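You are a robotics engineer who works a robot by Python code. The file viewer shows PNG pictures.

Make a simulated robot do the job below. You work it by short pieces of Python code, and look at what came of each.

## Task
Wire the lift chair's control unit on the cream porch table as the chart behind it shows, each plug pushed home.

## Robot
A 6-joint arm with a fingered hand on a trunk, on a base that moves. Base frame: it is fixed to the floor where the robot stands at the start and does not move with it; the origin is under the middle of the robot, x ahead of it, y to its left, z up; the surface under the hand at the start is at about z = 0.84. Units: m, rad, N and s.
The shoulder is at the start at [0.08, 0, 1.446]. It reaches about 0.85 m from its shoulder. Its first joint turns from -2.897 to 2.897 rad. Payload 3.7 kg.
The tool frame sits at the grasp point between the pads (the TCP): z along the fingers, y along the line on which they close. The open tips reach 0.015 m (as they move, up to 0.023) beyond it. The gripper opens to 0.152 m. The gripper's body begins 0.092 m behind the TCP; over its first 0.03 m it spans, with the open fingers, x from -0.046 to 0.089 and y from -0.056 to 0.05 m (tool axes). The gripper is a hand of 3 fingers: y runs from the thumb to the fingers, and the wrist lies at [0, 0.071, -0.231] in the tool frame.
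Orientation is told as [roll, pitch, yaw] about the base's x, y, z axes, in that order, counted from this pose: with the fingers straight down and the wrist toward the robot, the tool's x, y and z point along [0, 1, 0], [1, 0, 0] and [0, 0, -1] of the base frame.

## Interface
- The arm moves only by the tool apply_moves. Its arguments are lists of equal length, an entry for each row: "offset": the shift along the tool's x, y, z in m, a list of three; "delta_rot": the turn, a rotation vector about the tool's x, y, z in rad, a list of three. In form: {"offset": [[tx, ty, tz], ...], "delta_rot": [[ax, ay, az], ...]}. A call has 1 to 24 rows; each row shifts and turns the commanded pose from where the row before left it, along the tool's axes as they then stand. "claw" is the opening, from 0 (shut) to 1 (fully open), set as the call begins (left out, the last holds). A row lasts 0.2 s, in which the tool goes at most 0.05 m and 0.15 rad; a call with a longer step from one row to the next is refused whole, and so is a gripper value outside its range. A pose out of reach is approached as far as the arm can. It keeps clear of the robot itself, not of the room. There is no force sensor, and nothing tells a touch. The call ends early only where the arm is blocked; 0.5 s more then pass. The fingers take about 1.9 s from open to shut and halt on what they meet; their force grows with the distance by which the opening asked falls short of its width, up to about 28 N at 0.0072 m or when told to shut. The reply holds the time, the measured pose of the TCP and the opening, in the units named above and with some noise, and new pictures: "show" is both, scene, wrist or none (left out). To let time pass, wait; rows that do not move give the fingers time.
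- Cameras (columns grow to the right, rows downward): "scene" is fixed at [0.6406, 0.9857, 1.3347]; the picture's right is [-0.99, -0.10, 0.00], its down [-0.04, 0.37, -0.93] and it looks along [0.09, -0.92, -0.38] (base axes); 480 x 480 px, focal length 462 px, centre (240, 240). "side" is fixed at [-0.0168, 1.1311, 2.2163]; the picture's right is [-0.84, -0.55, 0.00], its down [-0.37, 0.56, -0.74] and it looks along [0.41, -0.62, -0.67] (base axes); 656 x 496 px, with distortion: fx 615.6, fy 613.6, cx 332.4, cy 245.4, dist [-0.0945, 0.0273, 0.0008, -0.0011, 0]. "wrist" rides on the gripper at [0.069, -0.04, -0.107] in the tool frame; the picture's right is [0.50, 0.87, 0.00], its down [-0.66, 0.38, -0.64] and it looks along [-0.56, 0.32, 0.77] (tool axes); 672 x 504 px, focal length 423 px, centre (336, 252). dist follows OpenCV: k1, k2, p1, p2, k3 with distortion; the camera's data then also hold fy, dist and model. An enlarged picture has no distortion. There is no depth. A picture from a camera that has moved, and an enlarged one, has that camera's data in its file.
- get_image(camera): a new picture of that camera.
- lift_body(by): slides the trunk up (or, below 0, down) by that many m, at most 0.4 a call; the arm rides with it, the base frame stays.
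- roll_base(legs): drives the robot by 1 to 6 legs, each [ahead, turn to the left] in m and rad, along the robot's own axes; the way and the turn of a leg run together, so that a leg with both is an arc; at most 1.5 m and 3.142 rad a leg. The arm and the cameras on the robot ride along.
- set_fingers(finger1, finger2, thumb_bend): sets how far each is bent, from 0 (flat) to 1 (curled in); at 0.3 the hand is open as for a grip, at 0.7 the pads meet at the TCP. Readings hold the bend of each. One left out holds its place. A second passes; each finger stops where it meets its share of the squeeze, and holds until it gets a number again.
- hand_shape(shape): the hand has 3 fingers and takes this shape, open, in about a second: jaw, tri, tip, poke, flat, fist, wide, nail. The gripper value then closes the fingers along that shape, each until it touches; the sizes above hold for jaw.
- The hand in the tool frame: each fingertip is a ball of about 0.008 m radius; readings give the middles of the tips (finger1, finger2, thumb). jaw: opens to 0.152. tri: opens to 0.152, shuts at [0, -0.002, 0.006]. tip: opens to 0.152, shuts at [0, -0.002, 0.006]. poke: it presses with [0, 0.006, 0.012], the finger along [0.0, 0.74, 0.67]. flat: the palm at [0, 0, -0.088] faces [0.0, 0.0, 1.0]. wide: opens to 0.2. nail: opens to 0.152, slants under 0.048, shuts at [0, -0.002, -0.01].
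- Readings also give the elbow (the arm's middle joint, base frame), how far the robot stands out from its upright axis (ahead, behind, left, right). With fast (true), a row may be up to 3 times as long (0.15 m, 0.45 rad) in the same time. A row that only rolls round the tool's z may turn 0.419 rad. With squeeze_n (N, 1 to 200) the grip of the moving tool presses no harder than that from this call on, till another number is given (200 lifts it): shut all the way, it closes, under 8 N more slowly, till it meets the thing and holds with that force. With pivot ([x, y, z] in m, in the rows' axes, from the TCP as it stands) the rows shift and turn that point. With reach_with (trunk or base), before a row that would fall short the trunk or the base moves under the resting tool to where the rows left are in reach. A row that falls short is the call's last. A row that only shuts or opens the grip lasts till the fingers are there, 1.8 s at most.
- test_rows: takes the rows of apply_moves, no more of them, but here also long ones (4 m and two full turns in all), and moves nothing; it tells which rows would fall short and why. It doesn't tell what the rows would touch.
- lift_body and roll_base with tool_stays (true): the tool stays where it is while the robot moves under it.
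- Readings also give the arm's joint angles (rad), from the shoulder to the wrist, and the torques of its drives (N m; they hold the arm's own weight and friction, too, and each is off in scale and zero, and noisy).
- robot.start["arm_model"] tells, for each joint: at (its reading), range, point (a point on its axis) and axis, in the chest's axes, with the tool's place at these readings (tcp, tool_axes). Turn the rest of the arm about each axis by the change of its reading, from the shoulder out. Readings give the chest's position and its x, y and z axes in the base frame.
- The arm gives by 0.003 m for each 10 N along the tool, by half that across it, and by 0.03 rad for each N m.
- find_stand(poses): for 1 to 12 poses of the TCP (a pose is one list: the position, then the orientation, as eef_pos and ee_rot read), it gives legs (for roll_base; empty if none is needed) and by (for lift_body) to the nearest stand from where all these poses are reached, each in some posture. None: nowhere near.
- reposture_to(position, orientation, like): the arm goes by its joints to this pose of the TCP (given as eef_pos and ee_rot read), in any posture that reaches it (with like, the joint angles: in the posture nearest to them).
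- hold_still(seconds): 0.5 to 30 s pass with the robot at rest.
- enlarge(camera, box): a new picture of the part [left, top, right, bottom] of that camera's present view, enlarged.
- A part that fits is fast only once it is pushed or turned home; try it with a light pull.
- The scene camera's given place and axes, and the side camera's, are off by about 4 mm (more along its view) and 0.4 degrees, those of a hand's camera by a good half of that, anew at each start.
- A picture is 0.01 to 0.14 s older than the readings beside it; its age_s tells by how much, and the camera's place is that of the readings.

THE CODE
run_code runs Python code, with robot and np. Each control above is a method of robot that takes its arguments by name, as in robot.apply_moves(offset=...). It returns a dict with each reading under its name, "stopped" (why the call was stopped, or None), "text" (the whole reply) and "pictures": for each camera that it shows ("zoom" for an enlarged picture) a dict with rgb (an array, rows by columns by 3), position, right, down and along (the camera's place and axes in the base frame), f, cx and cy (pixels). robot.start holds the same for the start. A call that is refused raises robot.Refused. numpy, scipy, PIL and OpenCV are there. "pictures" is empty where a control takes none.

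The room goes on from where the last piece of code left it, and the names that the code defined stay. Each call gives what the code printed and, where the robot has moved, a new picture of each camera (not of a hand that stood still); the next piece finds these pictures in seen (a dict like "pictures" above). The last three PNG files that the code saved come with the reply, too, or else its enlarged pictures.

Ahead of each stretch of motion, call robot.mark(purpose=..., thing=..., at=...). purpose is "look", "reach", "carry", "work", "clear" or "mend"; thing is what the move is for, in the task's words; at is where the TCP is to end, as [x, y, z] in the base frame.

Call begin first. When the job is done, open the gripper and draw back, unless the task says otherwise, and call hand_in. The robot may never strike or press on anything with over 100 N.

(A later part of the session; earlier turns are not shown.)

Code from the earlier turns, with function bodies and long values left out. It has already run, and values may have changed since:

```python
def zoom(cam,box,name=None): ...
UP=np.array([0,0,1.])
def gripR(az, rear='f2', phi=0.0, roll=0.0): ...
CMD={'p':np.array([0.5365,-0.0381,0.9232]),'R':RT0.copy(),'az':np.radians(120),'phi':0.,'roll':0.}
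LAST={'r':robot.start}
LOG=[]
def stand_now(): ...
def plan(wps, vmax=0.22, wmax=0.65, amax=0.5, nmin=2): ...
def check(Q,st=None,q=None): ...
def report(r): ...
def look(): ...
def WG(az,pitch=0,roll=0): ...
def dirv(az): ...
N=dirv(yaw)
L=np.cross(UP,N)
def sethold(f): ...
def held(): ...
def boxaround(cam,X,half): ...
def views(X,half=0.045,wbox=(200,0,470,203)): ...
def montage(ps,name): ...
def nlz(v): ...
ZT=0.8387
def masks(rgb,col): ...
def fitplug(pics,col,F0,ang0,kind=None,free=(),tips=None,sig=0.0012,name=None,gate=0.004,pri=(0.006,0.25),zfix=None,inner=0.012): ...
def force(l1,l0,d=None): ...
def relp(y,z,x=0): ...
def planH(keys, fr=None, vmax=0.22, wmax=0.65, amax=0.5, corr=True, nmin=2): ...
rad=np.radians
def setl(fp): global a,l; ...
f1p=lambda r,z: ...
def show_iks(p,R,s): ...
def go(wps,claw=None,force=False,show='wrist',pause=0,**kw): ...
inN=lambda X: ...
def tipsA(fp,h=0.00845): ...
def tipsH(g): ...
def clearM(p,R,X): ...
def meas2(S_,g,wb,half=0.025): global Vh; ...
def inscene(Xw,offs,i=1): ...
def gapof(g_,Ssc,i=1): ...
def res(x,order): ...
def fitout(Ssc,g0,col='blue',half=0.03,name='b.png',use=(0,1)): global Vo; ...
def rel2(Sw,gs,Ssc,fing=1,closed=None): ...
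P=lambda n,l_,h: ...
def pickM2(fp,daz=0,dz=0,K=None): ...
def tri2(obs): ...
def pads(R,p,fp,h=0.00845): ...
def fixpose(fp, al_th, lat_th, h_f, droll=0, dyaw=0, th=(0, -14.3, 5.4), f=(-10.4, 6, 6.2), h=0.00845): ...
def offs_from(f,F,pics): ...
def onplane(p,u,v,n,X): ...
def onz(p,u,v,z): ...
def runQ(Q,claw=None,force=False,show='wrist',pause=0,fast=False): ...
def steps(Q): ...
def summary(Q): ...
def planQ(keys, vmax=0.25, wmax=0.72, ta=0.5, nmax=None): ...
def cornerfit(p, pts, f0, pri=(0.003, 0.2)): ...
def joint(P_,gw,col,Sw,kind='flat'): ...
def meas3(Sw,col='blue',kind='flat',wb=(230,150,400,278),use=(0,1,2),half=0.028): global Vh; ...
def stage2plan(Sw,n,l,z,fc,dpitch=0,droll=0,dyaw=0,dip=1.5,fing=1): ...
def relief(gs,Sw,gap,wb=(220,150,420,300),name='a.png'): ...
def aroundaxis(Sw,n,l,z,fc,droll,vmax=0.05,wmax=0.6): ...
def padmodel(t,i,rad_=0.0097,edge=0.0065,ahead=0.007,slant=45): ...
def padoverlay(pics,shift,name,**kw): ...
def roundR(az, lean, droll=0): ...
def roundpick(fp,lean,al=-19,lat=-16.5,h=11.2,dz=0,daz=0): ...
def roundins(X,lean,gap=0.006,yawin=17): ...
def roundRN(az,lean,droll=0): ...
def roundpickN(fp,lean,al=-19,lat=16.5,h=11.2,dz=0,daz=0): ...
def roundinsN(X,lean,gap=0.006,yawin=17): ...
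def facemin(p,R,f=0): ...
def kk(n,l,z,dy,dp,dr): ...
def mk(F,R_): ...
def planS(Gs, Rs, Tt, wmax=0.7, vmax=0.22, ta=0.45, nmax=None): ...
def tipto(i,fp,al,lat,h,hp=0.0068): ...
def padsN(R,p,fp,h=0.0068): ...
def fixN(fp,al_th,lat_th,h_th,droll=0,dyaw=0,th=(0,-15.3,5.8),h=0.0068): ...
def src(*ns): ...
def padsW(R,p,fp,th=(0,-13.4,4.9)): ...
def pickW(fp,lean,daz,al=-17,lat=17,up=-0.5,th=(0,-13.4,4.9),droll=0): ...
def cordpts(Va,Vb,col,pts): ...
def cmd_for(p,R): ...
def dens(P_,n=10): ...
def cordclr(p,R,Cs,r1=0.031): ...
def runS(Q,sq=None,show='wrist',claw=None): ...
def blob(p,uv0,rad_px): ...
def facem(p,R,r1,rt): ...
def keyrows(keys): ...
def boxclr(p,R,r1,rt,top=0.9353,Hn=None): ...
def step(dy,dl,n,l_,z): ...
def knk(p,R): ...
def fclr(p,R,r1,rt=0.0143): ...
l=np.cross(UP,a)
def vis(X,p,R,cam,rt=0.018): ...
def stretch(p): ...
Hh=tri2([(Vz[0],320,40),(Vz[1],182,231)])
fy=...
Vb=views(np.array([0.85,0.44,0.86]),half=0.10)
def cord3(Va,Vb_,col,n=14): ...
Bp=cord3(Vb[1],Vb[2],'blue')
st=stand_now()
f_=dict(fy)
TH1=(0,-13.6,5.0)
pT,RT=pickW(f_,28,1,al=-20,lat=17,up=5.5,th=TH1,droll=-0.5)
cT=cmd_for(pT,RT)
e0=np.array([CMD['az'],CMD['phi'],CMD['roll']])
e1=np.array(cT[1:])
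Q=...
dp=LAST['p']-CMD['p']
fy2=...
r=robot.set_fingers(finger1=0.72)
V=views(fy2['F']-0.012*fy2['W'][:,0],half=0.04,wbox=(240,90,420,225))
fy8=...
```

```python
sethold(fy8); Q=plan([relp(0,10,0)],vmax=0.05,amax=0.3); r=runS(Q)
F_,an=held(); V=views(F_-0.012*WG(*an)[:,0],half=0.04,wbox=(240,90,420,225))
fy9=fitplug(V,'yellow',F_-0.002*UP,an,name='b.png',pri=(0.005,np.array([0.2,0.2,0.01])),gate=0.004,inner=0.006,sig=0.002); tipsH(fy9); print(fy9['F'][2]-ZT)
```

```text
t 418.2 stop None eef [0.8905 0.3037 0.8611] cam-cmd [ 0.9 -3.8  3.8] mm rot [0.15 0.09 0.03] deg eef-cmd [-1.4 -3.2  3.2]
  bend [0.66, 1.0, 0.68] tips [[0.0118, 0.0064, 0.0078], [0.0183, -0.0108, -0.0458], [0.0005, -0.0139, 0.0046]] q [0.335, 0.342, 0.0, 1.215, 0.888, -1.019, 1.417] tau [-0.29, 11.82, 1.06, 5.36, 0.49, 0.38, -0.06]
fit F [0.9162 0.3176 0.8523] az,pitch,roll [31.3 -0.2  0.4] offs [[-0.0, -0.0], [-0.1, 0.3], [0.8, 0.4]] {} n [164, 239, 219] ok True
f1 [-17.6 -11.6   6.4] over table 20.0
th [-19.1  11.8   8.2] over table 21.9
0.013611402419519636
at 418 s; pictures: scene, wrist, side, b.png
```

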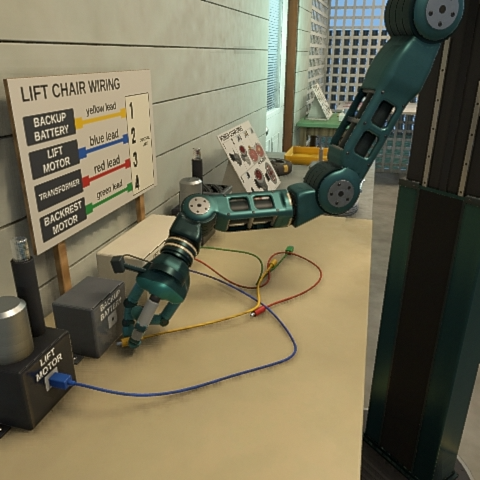

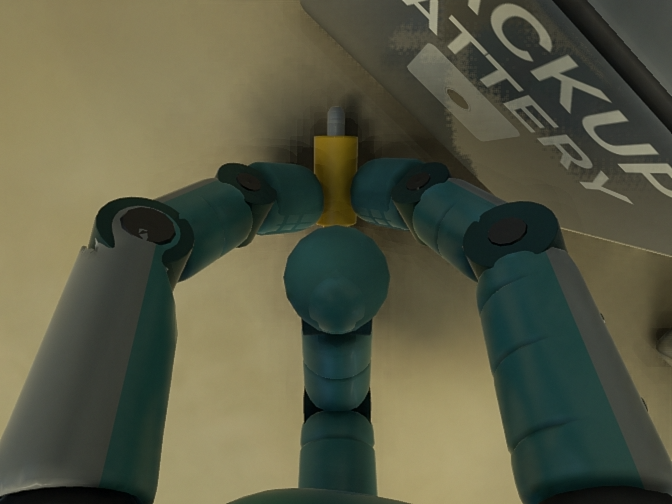

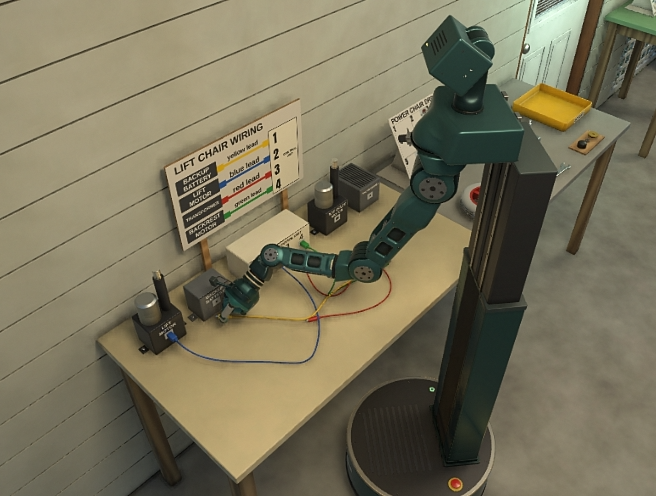

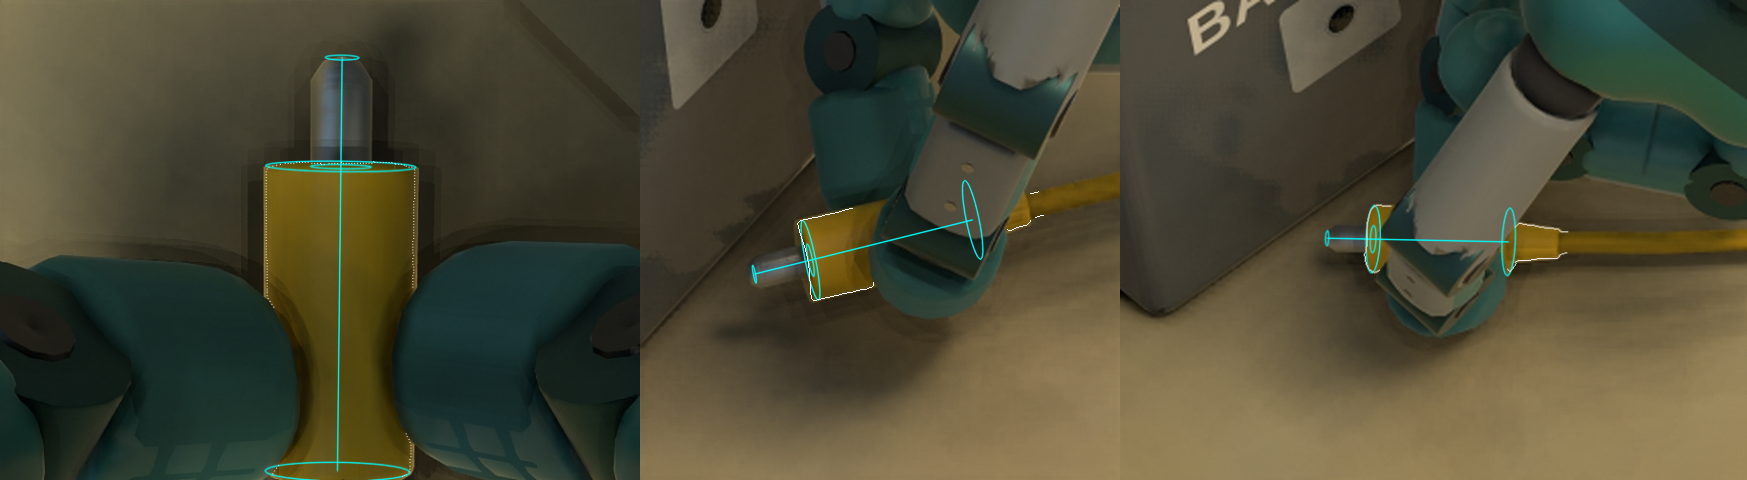

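```python
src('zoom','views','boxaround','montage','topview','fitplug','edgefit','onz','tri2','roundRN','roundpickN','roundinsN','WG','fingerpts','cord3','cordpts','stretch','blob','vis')
from PIL import Image
for c in ('scene','side','wrist'):
    Image.fromarray(robot.get_image(camera=c)['pictures'][c]['rgb']).resize((960,int(960*{'scene':1,'side':496/656,'wrist':504/672}[c]))).save('/tmp/%s.png'%c)
```

```text
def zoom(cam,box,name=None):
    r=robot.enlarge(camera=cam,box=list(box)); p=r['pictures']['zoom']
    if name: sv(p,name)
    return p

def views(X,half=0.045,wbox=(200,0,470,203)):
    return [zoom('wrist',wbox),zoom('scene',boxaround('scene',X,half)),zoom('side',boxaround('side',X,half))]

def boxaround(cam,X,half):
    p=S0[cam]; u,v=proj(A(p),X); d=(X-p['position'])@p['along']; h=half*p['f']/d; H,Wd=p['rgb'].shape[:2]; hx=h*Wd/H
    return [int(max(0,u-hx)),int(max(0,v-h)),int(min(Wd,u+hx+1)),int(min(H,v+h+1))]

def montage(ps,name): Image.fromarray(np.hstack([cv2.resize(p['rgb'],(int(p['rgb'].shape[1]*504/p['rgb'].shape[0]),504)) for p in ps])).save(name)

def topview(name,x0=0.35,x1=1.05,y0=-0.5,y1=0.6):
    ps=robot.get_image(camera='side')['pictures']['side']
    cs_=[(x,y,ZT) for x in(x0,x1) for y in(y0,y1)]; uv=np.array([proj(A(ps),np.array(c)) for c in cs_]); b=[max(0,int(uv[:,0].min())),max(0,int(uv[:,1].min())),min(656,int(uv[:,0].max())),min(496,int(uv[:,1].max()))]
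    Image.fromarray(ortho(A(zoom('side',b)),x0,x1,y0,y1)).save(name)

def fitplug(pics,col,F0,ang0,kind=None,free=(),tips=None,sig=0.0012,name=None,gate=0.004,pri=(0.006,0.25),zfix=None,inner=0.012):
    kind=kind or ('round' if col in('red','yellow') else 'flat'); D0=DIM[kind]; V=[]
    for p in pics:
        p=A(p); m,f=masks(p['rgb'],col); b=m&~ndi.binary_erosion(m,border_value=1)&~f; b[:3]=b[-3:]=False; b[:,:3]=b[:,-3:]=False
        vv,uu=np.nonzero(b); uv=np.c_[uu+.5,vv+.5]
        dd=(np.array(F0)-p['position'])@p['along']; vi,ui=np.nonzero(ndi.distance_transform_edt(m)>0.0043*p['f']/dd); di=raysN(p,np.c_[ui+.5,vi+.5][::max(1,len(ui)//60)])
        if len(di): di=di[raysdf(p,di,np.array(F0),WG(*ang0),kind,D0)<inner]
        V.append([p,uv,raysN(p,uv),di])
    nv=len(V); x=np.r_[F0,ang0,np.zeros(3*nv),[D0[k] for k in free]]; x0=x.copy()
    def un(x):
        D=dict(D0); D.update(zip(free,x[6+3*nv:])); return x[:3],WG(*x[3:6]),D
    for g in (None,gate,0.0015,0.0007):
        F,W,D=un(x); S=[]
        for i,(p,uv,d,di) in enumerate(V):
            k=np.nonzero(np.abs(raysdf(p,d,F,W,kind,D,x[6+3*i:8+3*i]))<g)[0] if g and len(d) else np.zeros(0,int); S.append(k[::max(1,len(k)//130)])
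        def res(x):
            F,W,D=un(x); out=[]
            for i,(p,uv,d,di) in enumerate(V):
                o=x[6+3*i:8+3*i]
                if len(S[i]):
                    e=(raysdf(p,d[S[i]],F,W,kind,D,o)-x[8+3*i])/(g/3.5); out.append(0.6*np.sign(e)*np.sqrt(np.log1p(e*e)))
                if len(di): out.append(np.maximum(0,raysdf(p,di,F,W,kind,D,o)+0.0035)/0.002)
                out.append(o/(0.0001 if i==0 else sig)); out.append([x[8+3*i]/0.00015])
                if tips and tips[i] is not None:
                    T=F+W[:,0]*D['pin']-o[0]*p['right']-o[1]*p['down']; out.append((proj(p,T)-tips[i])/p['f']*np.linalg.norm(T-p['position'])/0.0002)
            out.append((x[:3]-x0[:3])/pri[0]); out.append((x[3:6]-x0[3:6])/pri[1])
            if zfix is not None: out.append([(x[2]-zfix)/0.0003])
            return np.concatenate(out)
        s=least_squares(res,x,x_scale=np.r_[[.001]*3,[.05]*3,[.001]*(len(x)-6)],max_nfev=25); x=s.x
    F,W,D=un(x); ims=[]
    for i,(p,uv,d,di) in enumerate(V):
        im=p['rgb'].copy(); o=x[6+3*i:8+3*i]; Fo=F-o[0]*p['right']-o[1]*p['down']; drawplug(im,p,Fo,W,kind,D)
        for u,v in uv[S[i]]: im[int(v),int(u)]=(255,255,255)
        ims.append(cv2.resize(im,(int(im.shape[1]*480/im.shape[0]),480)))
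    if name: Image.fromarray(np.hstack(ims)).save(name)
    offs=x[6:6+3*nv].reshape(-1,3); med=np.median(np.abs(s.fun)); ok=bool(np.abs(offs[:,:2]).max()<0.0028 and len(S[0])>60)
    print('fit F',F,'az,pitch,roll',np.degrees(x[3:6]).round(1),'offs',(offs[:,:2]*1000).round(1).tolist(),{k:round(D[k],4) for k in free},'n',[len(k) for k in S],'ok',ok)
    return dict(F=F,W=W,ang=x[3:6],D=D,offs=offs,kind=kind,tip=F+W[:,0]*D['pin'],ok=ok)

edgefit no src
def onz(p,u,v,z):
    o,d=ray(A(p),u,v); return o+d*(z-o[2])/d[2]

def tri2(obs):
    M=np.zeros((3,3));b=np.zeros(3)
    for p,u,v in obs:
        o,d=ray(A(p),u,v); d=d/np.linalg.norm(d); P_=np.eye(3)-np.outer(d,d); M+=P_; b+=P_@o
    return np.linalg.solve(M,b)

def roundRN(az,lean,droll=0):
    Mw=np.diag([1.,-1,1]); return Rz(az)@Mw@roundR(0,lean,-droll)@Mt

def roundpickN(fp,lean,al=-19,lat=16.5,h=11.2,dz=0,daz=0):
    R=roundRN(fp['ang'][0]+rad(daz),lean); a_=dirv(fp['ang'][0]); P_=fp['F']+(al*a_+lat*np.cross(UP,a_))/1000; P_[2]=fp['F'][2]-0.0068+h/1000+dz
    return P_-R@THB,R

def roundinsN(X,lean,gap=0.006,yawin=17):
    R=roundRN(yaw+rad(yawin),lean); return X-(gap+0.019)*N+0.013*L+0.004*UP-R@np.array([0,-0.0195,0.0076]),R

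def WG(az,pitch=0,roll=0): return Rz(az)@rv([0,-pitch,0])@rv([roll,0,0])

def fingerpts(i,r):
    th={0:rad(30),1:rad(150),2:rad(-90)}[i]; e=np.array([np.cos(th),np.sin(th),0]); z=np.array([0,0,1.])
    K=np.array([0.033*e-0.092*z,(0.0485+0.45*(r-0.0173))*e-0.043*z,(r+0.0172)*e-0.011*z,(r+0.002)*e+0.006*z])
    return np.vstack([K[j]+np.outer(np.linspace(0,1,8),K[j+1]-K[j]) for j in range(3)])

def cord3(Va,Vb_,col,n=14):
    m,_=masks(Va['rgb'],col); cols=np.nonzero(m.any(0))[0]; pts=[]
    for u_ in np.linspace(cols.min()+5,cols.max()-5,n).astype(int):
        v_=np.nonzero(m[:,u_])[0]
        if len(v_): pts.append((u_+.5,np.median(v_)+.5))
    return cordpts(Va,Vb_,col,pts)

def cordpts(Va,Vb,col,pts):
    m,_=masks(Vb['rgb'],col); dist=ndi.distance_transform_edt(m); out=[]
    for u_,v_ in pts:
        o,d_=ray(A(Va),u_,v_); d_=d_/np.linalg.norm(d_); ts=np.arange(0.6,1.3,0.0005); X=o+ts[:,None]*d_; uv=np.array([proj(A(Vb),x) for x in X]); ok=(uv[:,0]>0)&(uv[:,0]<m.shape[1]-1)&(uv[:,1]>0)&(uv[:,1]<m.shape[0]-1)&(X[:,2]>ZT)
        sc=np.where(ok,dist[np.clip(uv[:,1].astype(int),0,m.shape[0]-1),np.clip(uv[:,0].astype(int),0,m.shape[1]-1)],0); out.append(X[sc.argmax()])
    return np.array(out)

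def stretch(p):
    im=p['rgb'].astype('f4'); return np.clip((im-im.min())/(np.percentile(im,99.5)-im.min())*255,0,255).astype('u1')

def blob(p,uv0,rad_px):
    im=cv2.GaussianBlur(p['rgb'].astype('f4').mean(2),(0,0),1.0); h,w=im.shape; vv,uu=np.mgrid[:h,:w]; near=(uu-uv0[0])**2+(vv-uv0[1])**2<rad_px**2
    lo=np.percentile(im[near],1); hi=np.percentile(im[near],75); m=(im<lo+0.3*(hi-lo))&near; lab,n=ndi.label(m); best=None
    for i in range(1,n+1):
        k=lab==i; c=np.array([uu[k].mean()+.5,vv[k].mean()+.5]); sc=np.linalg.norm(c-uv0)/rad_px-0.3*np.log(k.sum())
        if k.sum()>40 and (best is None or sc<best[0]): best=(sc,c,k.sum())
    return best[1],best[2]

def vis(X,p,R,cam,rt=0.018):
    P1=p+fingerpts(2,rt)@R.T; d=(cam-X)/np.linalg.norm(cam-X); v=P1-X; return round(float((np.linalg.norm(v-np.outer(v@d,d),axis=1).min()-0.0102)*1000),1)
at 418 s; pictures: scene.png, side.png, wrist.png
```

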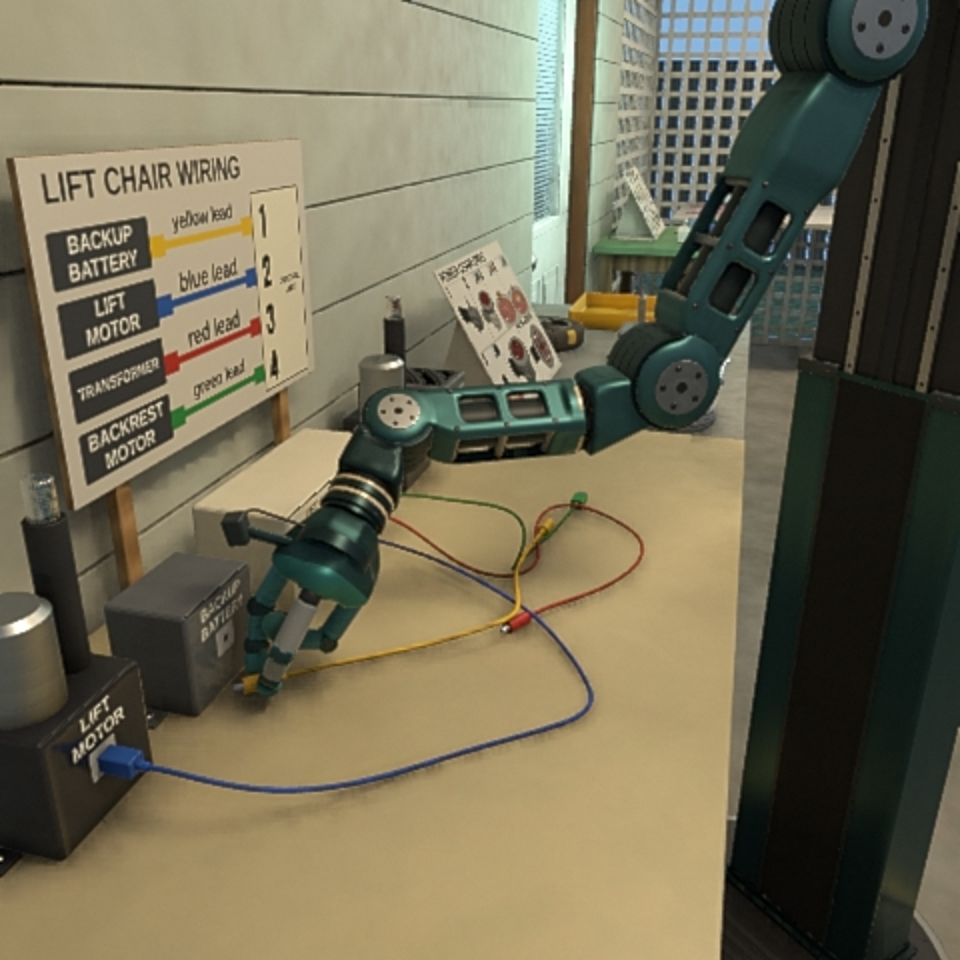

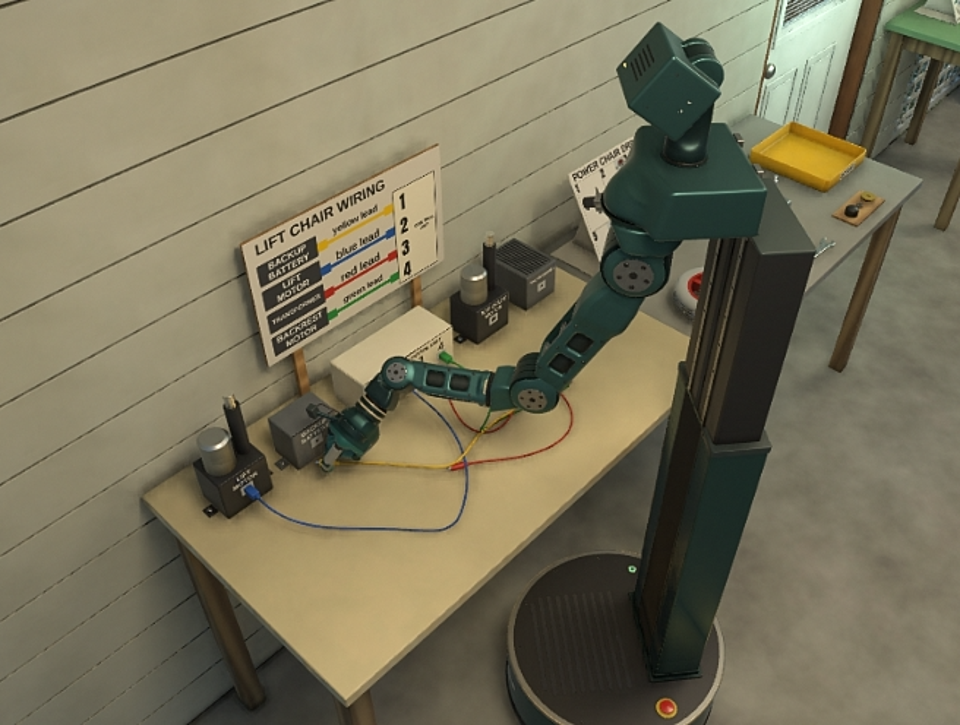

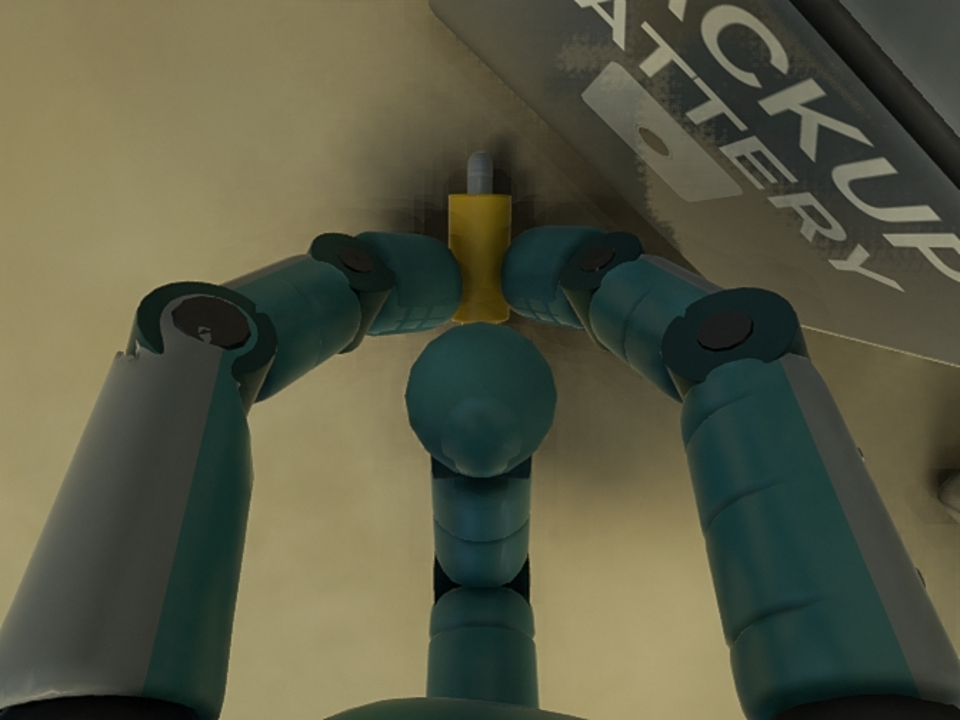

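```python
look(); sethold(fy9); F,ang=held(); print(F,np.degrees(ang)); tipsH(fy9); print(LAST['r']['bend'],LAST['r']['fingertips'],LAST['r']['joint angles'])
print([ (i,l_['text'][:0]) for i,l_ in enumerate(LOG) if 'nail' in l_['text']][:5], LOG[0].keys())
print(LOG[-1]['text'])
print(np.round(Bp,4))
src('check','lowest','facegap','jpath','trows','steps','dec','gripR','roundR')
```

```text
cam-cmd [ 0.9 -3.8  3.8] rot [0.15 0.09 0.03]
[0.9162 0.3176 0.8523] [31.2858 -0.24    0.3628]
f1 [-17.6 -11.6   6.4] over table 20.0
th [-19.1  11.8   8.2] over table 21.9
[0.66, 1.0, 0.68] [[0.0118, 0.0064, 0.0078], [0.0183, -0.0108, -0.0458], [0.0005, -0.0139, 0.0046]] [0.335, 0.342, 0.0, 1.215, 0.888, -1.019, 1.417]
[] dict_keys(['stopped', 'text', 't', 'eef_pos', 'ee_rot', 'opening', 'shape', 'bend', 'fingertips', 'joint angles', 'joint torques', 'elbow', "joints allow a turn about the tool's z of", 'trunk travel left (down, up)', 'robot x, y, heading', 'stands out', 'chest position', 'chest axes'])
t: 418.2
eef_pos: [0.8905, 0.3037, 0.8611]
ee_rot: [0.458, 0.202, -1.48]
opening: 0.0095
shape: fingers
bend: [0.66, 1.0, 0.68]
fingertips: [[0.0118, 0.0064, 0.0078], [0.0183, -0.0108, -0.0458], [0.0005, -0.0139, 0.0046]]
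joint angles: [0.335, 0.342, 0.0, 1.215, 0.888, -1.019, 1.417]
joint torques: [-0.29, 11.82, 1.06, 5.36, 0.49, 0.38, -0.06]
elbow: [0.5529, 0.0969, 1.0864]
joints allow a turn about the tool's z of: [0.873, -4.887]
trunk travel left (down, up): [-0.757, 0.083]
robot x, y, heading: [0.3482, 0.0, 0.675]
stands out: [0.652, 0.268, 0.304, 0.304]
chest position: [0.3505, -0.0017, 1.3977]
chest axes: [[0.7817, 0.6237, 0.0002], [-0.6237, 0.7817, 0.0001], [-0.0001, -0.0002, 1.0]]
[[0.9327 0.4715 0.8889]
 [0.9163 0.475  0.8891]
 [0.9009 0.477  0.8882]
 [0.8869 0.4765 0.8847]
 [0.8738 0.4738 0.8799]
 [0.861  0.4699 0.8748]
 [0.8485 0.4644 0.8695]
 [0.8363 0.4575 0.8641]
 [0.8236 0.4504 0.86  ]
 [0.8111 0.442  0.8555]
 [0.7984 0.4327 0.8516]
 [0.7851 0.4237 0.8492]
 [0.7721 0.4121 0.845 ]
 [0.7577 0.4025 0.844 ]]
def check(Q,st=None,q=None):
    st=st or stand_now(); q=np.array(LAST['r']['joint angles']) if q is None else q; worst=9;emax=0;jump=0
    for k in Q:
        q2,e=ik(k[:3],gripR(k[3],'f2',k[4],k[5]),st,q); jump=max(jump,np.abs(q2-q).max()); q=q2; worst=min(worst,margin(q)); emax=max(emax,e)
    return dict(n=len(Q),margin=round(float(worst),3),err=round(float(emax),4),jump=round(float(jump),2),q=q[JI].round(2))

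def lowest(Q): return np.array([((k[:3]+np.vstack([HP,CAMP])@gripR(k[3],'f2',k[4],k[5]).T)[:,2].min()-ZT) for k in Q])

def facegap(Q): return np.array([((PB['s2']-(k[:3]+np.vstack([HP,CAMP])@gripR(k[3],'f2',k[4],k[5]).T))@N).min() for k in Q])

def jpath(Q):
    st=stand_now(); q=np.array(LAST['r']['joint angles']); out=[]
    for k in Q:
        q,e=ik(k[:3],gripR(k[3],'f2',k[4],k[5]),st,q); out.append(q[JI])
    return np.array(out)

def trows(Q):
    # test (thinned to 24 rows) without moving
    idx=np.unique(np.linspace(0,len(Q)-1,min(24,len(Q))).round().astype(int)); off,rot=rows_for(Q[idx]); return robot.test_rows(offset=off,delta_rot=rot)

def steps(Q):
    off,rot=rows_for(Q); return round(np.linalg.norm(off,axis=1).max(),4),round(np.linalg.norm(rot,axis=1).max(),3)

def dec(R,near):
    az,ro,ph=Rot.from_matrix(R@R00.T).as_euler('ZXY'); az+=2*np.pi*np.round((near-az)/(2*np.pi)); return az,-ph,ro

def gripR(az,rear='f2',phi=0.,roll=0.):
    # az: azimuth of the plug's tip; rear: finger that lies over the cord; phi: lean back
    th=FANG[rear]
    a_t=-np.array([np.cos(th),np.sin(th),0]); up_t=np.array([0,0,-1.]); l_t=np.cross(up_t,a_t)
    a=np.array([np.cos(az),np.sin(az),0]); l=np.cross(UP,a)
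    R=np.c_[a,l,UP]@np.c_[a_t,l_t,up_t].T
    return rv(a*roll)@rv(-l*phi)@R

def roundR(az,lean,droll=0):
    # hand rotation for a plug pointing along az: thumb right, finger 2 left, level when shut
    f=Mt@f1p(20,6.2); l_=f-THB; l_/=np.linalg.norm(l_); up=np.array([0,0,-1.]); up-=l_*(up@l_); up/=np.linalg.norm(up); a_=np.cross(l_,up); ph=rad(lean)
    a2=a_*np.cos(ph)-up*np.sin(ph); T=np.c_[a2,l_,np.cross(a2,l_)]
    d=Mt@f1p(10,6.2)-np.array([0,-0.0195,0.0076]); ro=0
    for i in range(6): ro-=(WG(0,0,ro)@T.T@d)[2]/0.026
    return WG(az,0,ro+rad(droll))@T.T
at 418 s; pictures: none, as the robot has not moved
```

```python
print([(round(l_['t']),l_['shape']) for i,l_ in enumerate(LOG) if i==0 or l_['shape']!=LOG[i-1]['shape']])
Vs=zoom('scene',(150,300,330,420),'/tmp/a.png')
m,_=masks(Vs['rgb'],'blue'); pts=[]
for u_ in range(20,m.shape[1]-60,30):
    v_=np.nonzero(m[:,u_])[0]; v_=v_[v_>m.shape[0]*0.45]
    if len(v_): pts.append(onz(Vs,u_+.5,np.median(v_)+.5,ZT+0.0024))
print(np.round(pts,4))
C=np.array([0.750,0.396,ZT])
for az in (65,70,75,80):
    tip=C+dirv(rad(az))*(0.017+0.0094)+UP*0.0165
    Q=planH([(np.array([0.905,0.327,0.856]),rad(36),0,0),(np.array([0.83,0.375,0.857]),rad((az+36)/2),0,0),(tip,rad(az),0,0)],vmax=0.16,wmax=0.55,amax=0.35)
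    print(az); summary(Q)
```

```text
[(3, 'jaw'), (4, 'fingers'), (48, 'jaw'), (49, 'fingers'), (78, 'jaw'), (80, 'fingers'), (165, 'jaw'), (166, 'fingers'), (171, 'jaw'), (172, 'fingers'), (188, 'jaw'), (189, 'fingers'), (209, 'jaw'), (211, 'fingers'), (242, 'jaw'), (243, 'fingers'), (291, 'jaw'), (292, 'fingers'), (324, 'jaw'), (325, 'fingers'), (388, 'jaw'), (391, 'fingers')]
[[0.8231 0.4272 0.8411]
 [0.8066 0.4225 0.8411]
 [0.7905 0.4156 0.8411]
 [0.7743 0.4082 0.8411]
 [0.758  0.3993 0.8411]
 [0.7417 0.3885 0.8411]
 [0.725  0.3779 0.8411]
 [0.7079 0.3675 0.8411]
 [0.6903 0.3579 0.8411]
 [0.6724 0.3471 0.8411]
 [0.6541 0.3371 0.8411]
 [0.6355 0.3248 0.8411]
 [0.6163 0.3047 0.8411]]
65
8 {'n': 8, 'margin': 0.642, 'err': 0.0, 'jump': 0.07, 'q': array([ 0.14,  0.23,  1.38,  0.97, -1.37,  1.21])} max step (np.float64(0.0316), np.float64(0.106))
low [54. 56. 56. 57. 57. 56. 55. 55.]
face [ 24.  42.  73. 104. 130. 153. 168. 173.]
j2 min 0.23 j6 min -1.37
every row is in reach
fingertips at the 
70
9 {'n': 9, 'margin': 0.562, 'err': 0.0, 'jump': 0.08, 'q': array([ 0.16,  0.27,  1.33,  0.98, -1.45,  1.13])} max step (np.float64(0.0284), np.float64(0.103))
low [54. 56. 56. 57. 57. 56. 56. 55. 55.]
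face [ 24.  39.  66.  95. 117. 136. 153. 164. 168.]
j2 min 0.26 j6 min -1.45
every row is in reach
fingertips at the 
75
10 {'n': 10, 'margin': 0.487, 'err': 0.0, 'jump': 0.08, 'q': array([ 0.18,  0.31,  1.27,  0.99, -1.52,  1.06])} max step (np.float64(0.0234), np.float64(0.101))
low [54. 56. 56. 57. 57. 57. 56. 56. 55. 55.]
face [ 24.  39.  62.  86. 105. 120. 136. 151. 160. 163.]
j2 min 0.28 j6 min -1.52
every row is in reach
fingertips at the 
80
11 {'n': 11, 'margin': 0.417, 'err': 0.0, 'jump': 0.08, 'q': array([ 0.19,  0.35,  1.2 ,  0.99, -1.59,  0.98])} max step (np.float64(0.0197), np.float64(0.1))
low [54. 56. 56. 56. 57. 57. 57. 56. 56. 55. 55.]
face [ 24.  38.  59.  80.  96. 109. 122. 135. 147. 155. 158.]
j2 min 0.3 j6 min -1.59
every row is in reach
fingertips at the
at 418 s; pictures: scene, wrist, side, a.png
```

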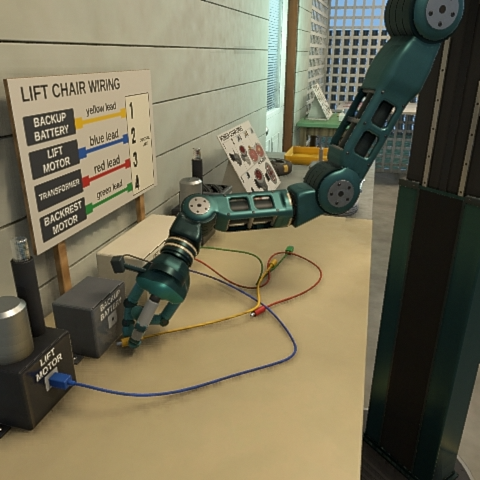

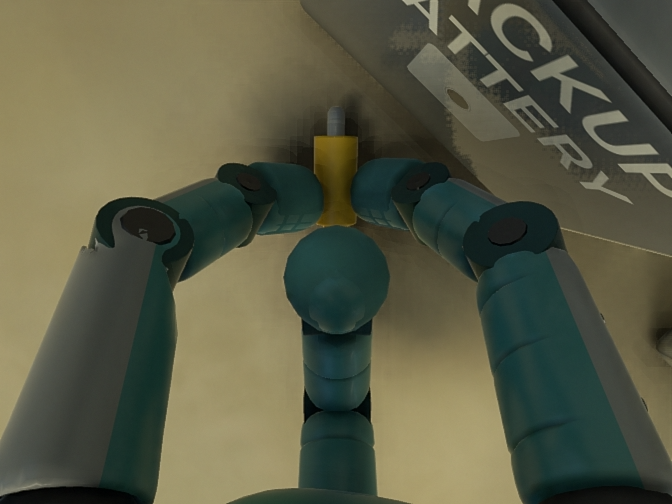

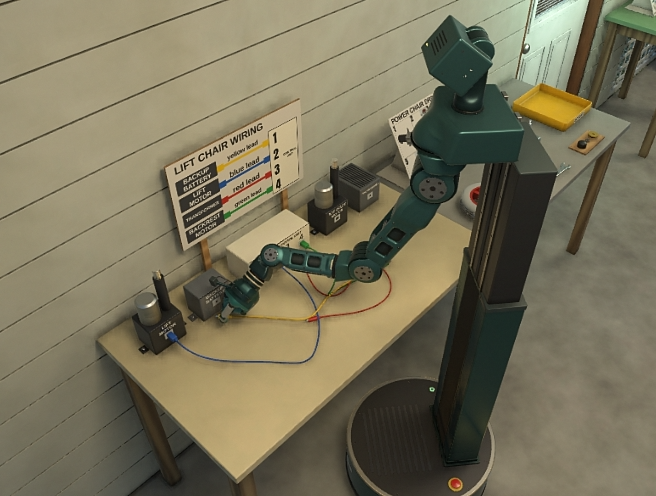

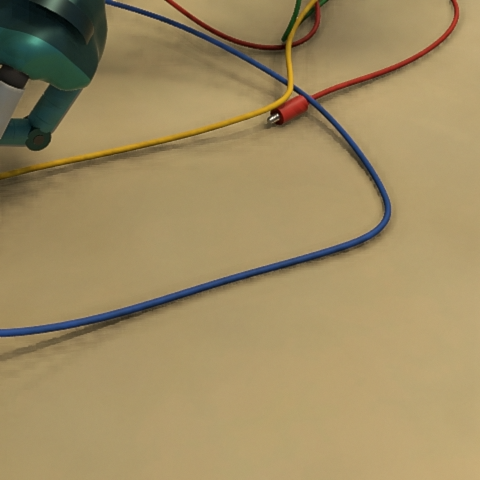

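```python
C=np.array([0.742,0.390,ZT]); azr=68
tip=C+dirv(rad(azr))*(0.0175+0.0094)+UP*0.0160
Q=planH([(np.array([0.905,0.327,0.855]),rad(36),0,0),(np.array([0.83,0.372,0.8565]),rad(52),0,0),(tip,rad(azr),0,0)],vmax=0.15,wmax=0.5,amax=0.35)
summary(Q)
robot.mark(purpose='mend',thing='yellow lead plug',at=Q[-1,:3].tolist())
r=runS(Q)
F,ang=held(); print(F,np.degrees(ang))
Vw=zoom('wrist',(200,40,500,265)); Vs=zoom('scene',boxaround('scene',F,0.05)); montage([Vw,Vs],'/tmp/a.png')
```

```text
9 {'n': 9, 'margin': 0.585, 'err': 0.0, 'jump': 0.07, 'q': array([ 0.16,  0.22,  1.39,  0.97, -1.42,  1.17])} max step (np.float64(0.0274), np.float64(0.095))
low [53. 55. 56. 56. 56. 56. 55. 55. 54.]
face [ 23.  39.  65.  93. 117. 137. 158. 172. 177.]
j2 min 0.22 j6 min -1.42
every row is in reach
fingertips at the 
t 420.3 stop None eef [0.7359 0.3805 0.8627] cam-cmd [-0.8 -3.9  3.2] mm rot [ 0.16 -0.09  0.08] deg eef-cmd [-1.5 -3.8  2.5]
  bend [0.66, 1.0, 0.68] tips [[0.0118, 0.0064, 0.0078], [0.0183, -0.0108, -0.0458], [0.0005, -0.0139, 0.0046]] q [0.157, 0.202, 0.0, 1.428, 0.976, -1.433, 1.178] tau [0.08, 9.75, 1.13, 5.06, 0.61, 0.09, -0.15]
[0.7469 0.4061 0.8542] [68.0533  0.0801 -0.1576]
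at 420 s; pictures: scene, wrist, side, a.png
```

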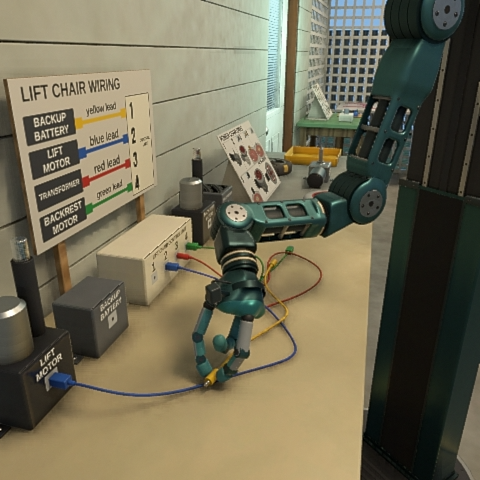

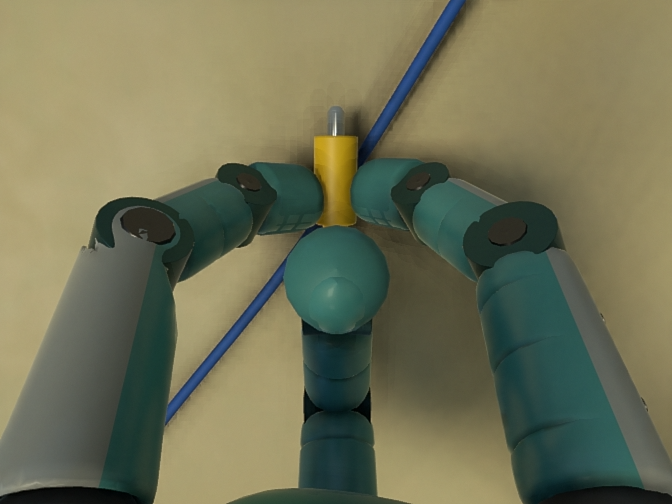

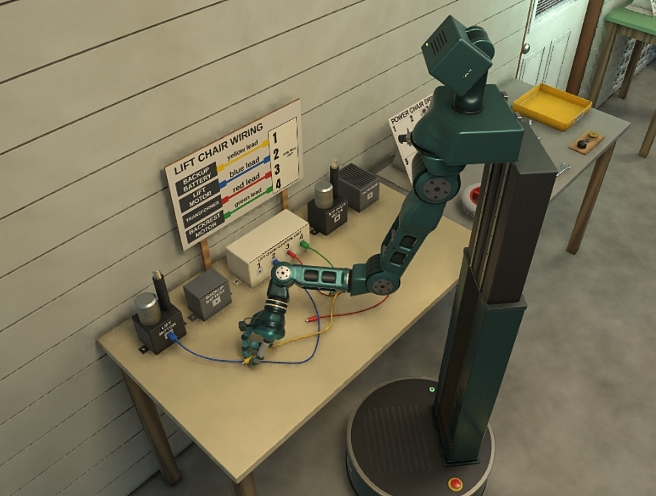

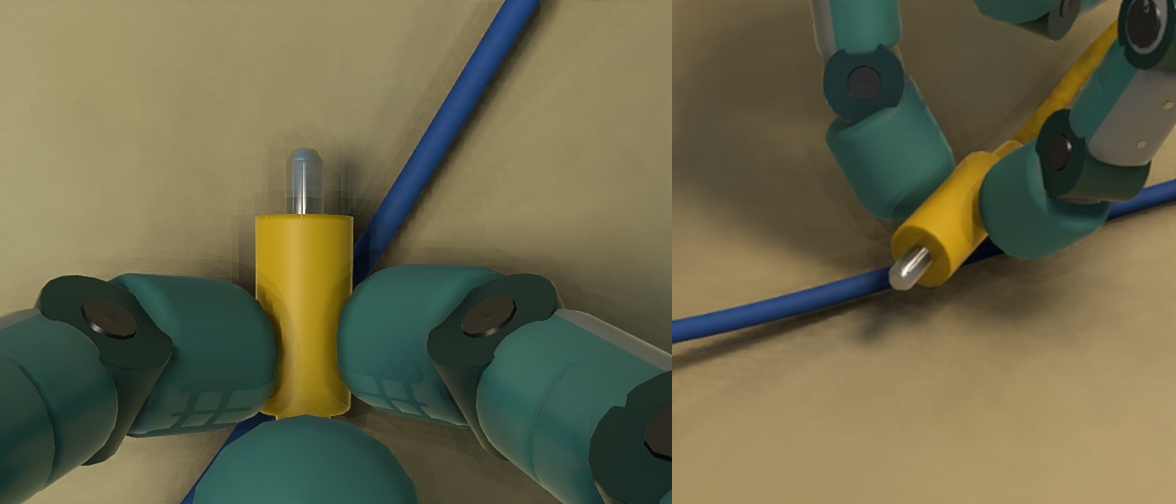

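```python
pw=look(); m,_=masks(pw['rgb'],'blue'); F,ang=held(); W=WG(*ang); P=[]
for v_ in list(range(60,160,12))+list(range(232,330,12)):
    u_=np.nonzero(m[v_])[0]
    if len(u_)>3: P.append(np.r_[W.T@(onz(pw,u_.mean()+.5,v_+.5,ZT+0.0028)-F)*1000,len(u_)])
print(np.round(P,1))
fyA=fitplug(views(F),'yellow',F,ang,name='/tmp/b.png'); tipsH(fyA)
print(LAST['r']['t'])
```

```text
cam-cmd [-0.8 -3.9  3.2] rot [ 0.16 -0.09  0.08]
[[ 26.6 -29.5 -12.8  16. ]
 [ 22.7 -27.1 -12.8  15. ]
 [ 18.7 -24.8 -12.8  15. ]
 [ 14.7 -22.4 -12.8  14. ]
 [ 10.7 -19.9 -12.8  15. ]
 [  6.7 -17.4 -12.8  14. ]
 [  2.6 -14.9 -12.8  15. ]
 [ -1.6 -12.4 -12.8  14. ]
 [ -5.7 -11.4 -12.7   6. ]
 [-46.6  19.  -12.6   7. ]
 [-51.1  21.3 -12.6  13. ]
 [-55.8  24.7 -12.6  13. ]
 [-60.4  28.3 -12.6  14. ]
 [-65.2  32.  -12.5  13. ]
 [-69.9  35.9 -12.5  13. ]]
fit F [0.7469 0.4062 0.8544] az,pitch,roll [68.   1.6 -0.2] offs [[0.0, -0.0], [1.0, -0.4], [0.0, 0.3]] {} n [141, 223, 252] ok True
f1 [-17.5 -11.6   6.7] over table 21.9
th [-18.9  11.8   8.5] over table 23.6
420.3
at 420 s; pictures: b.png
```

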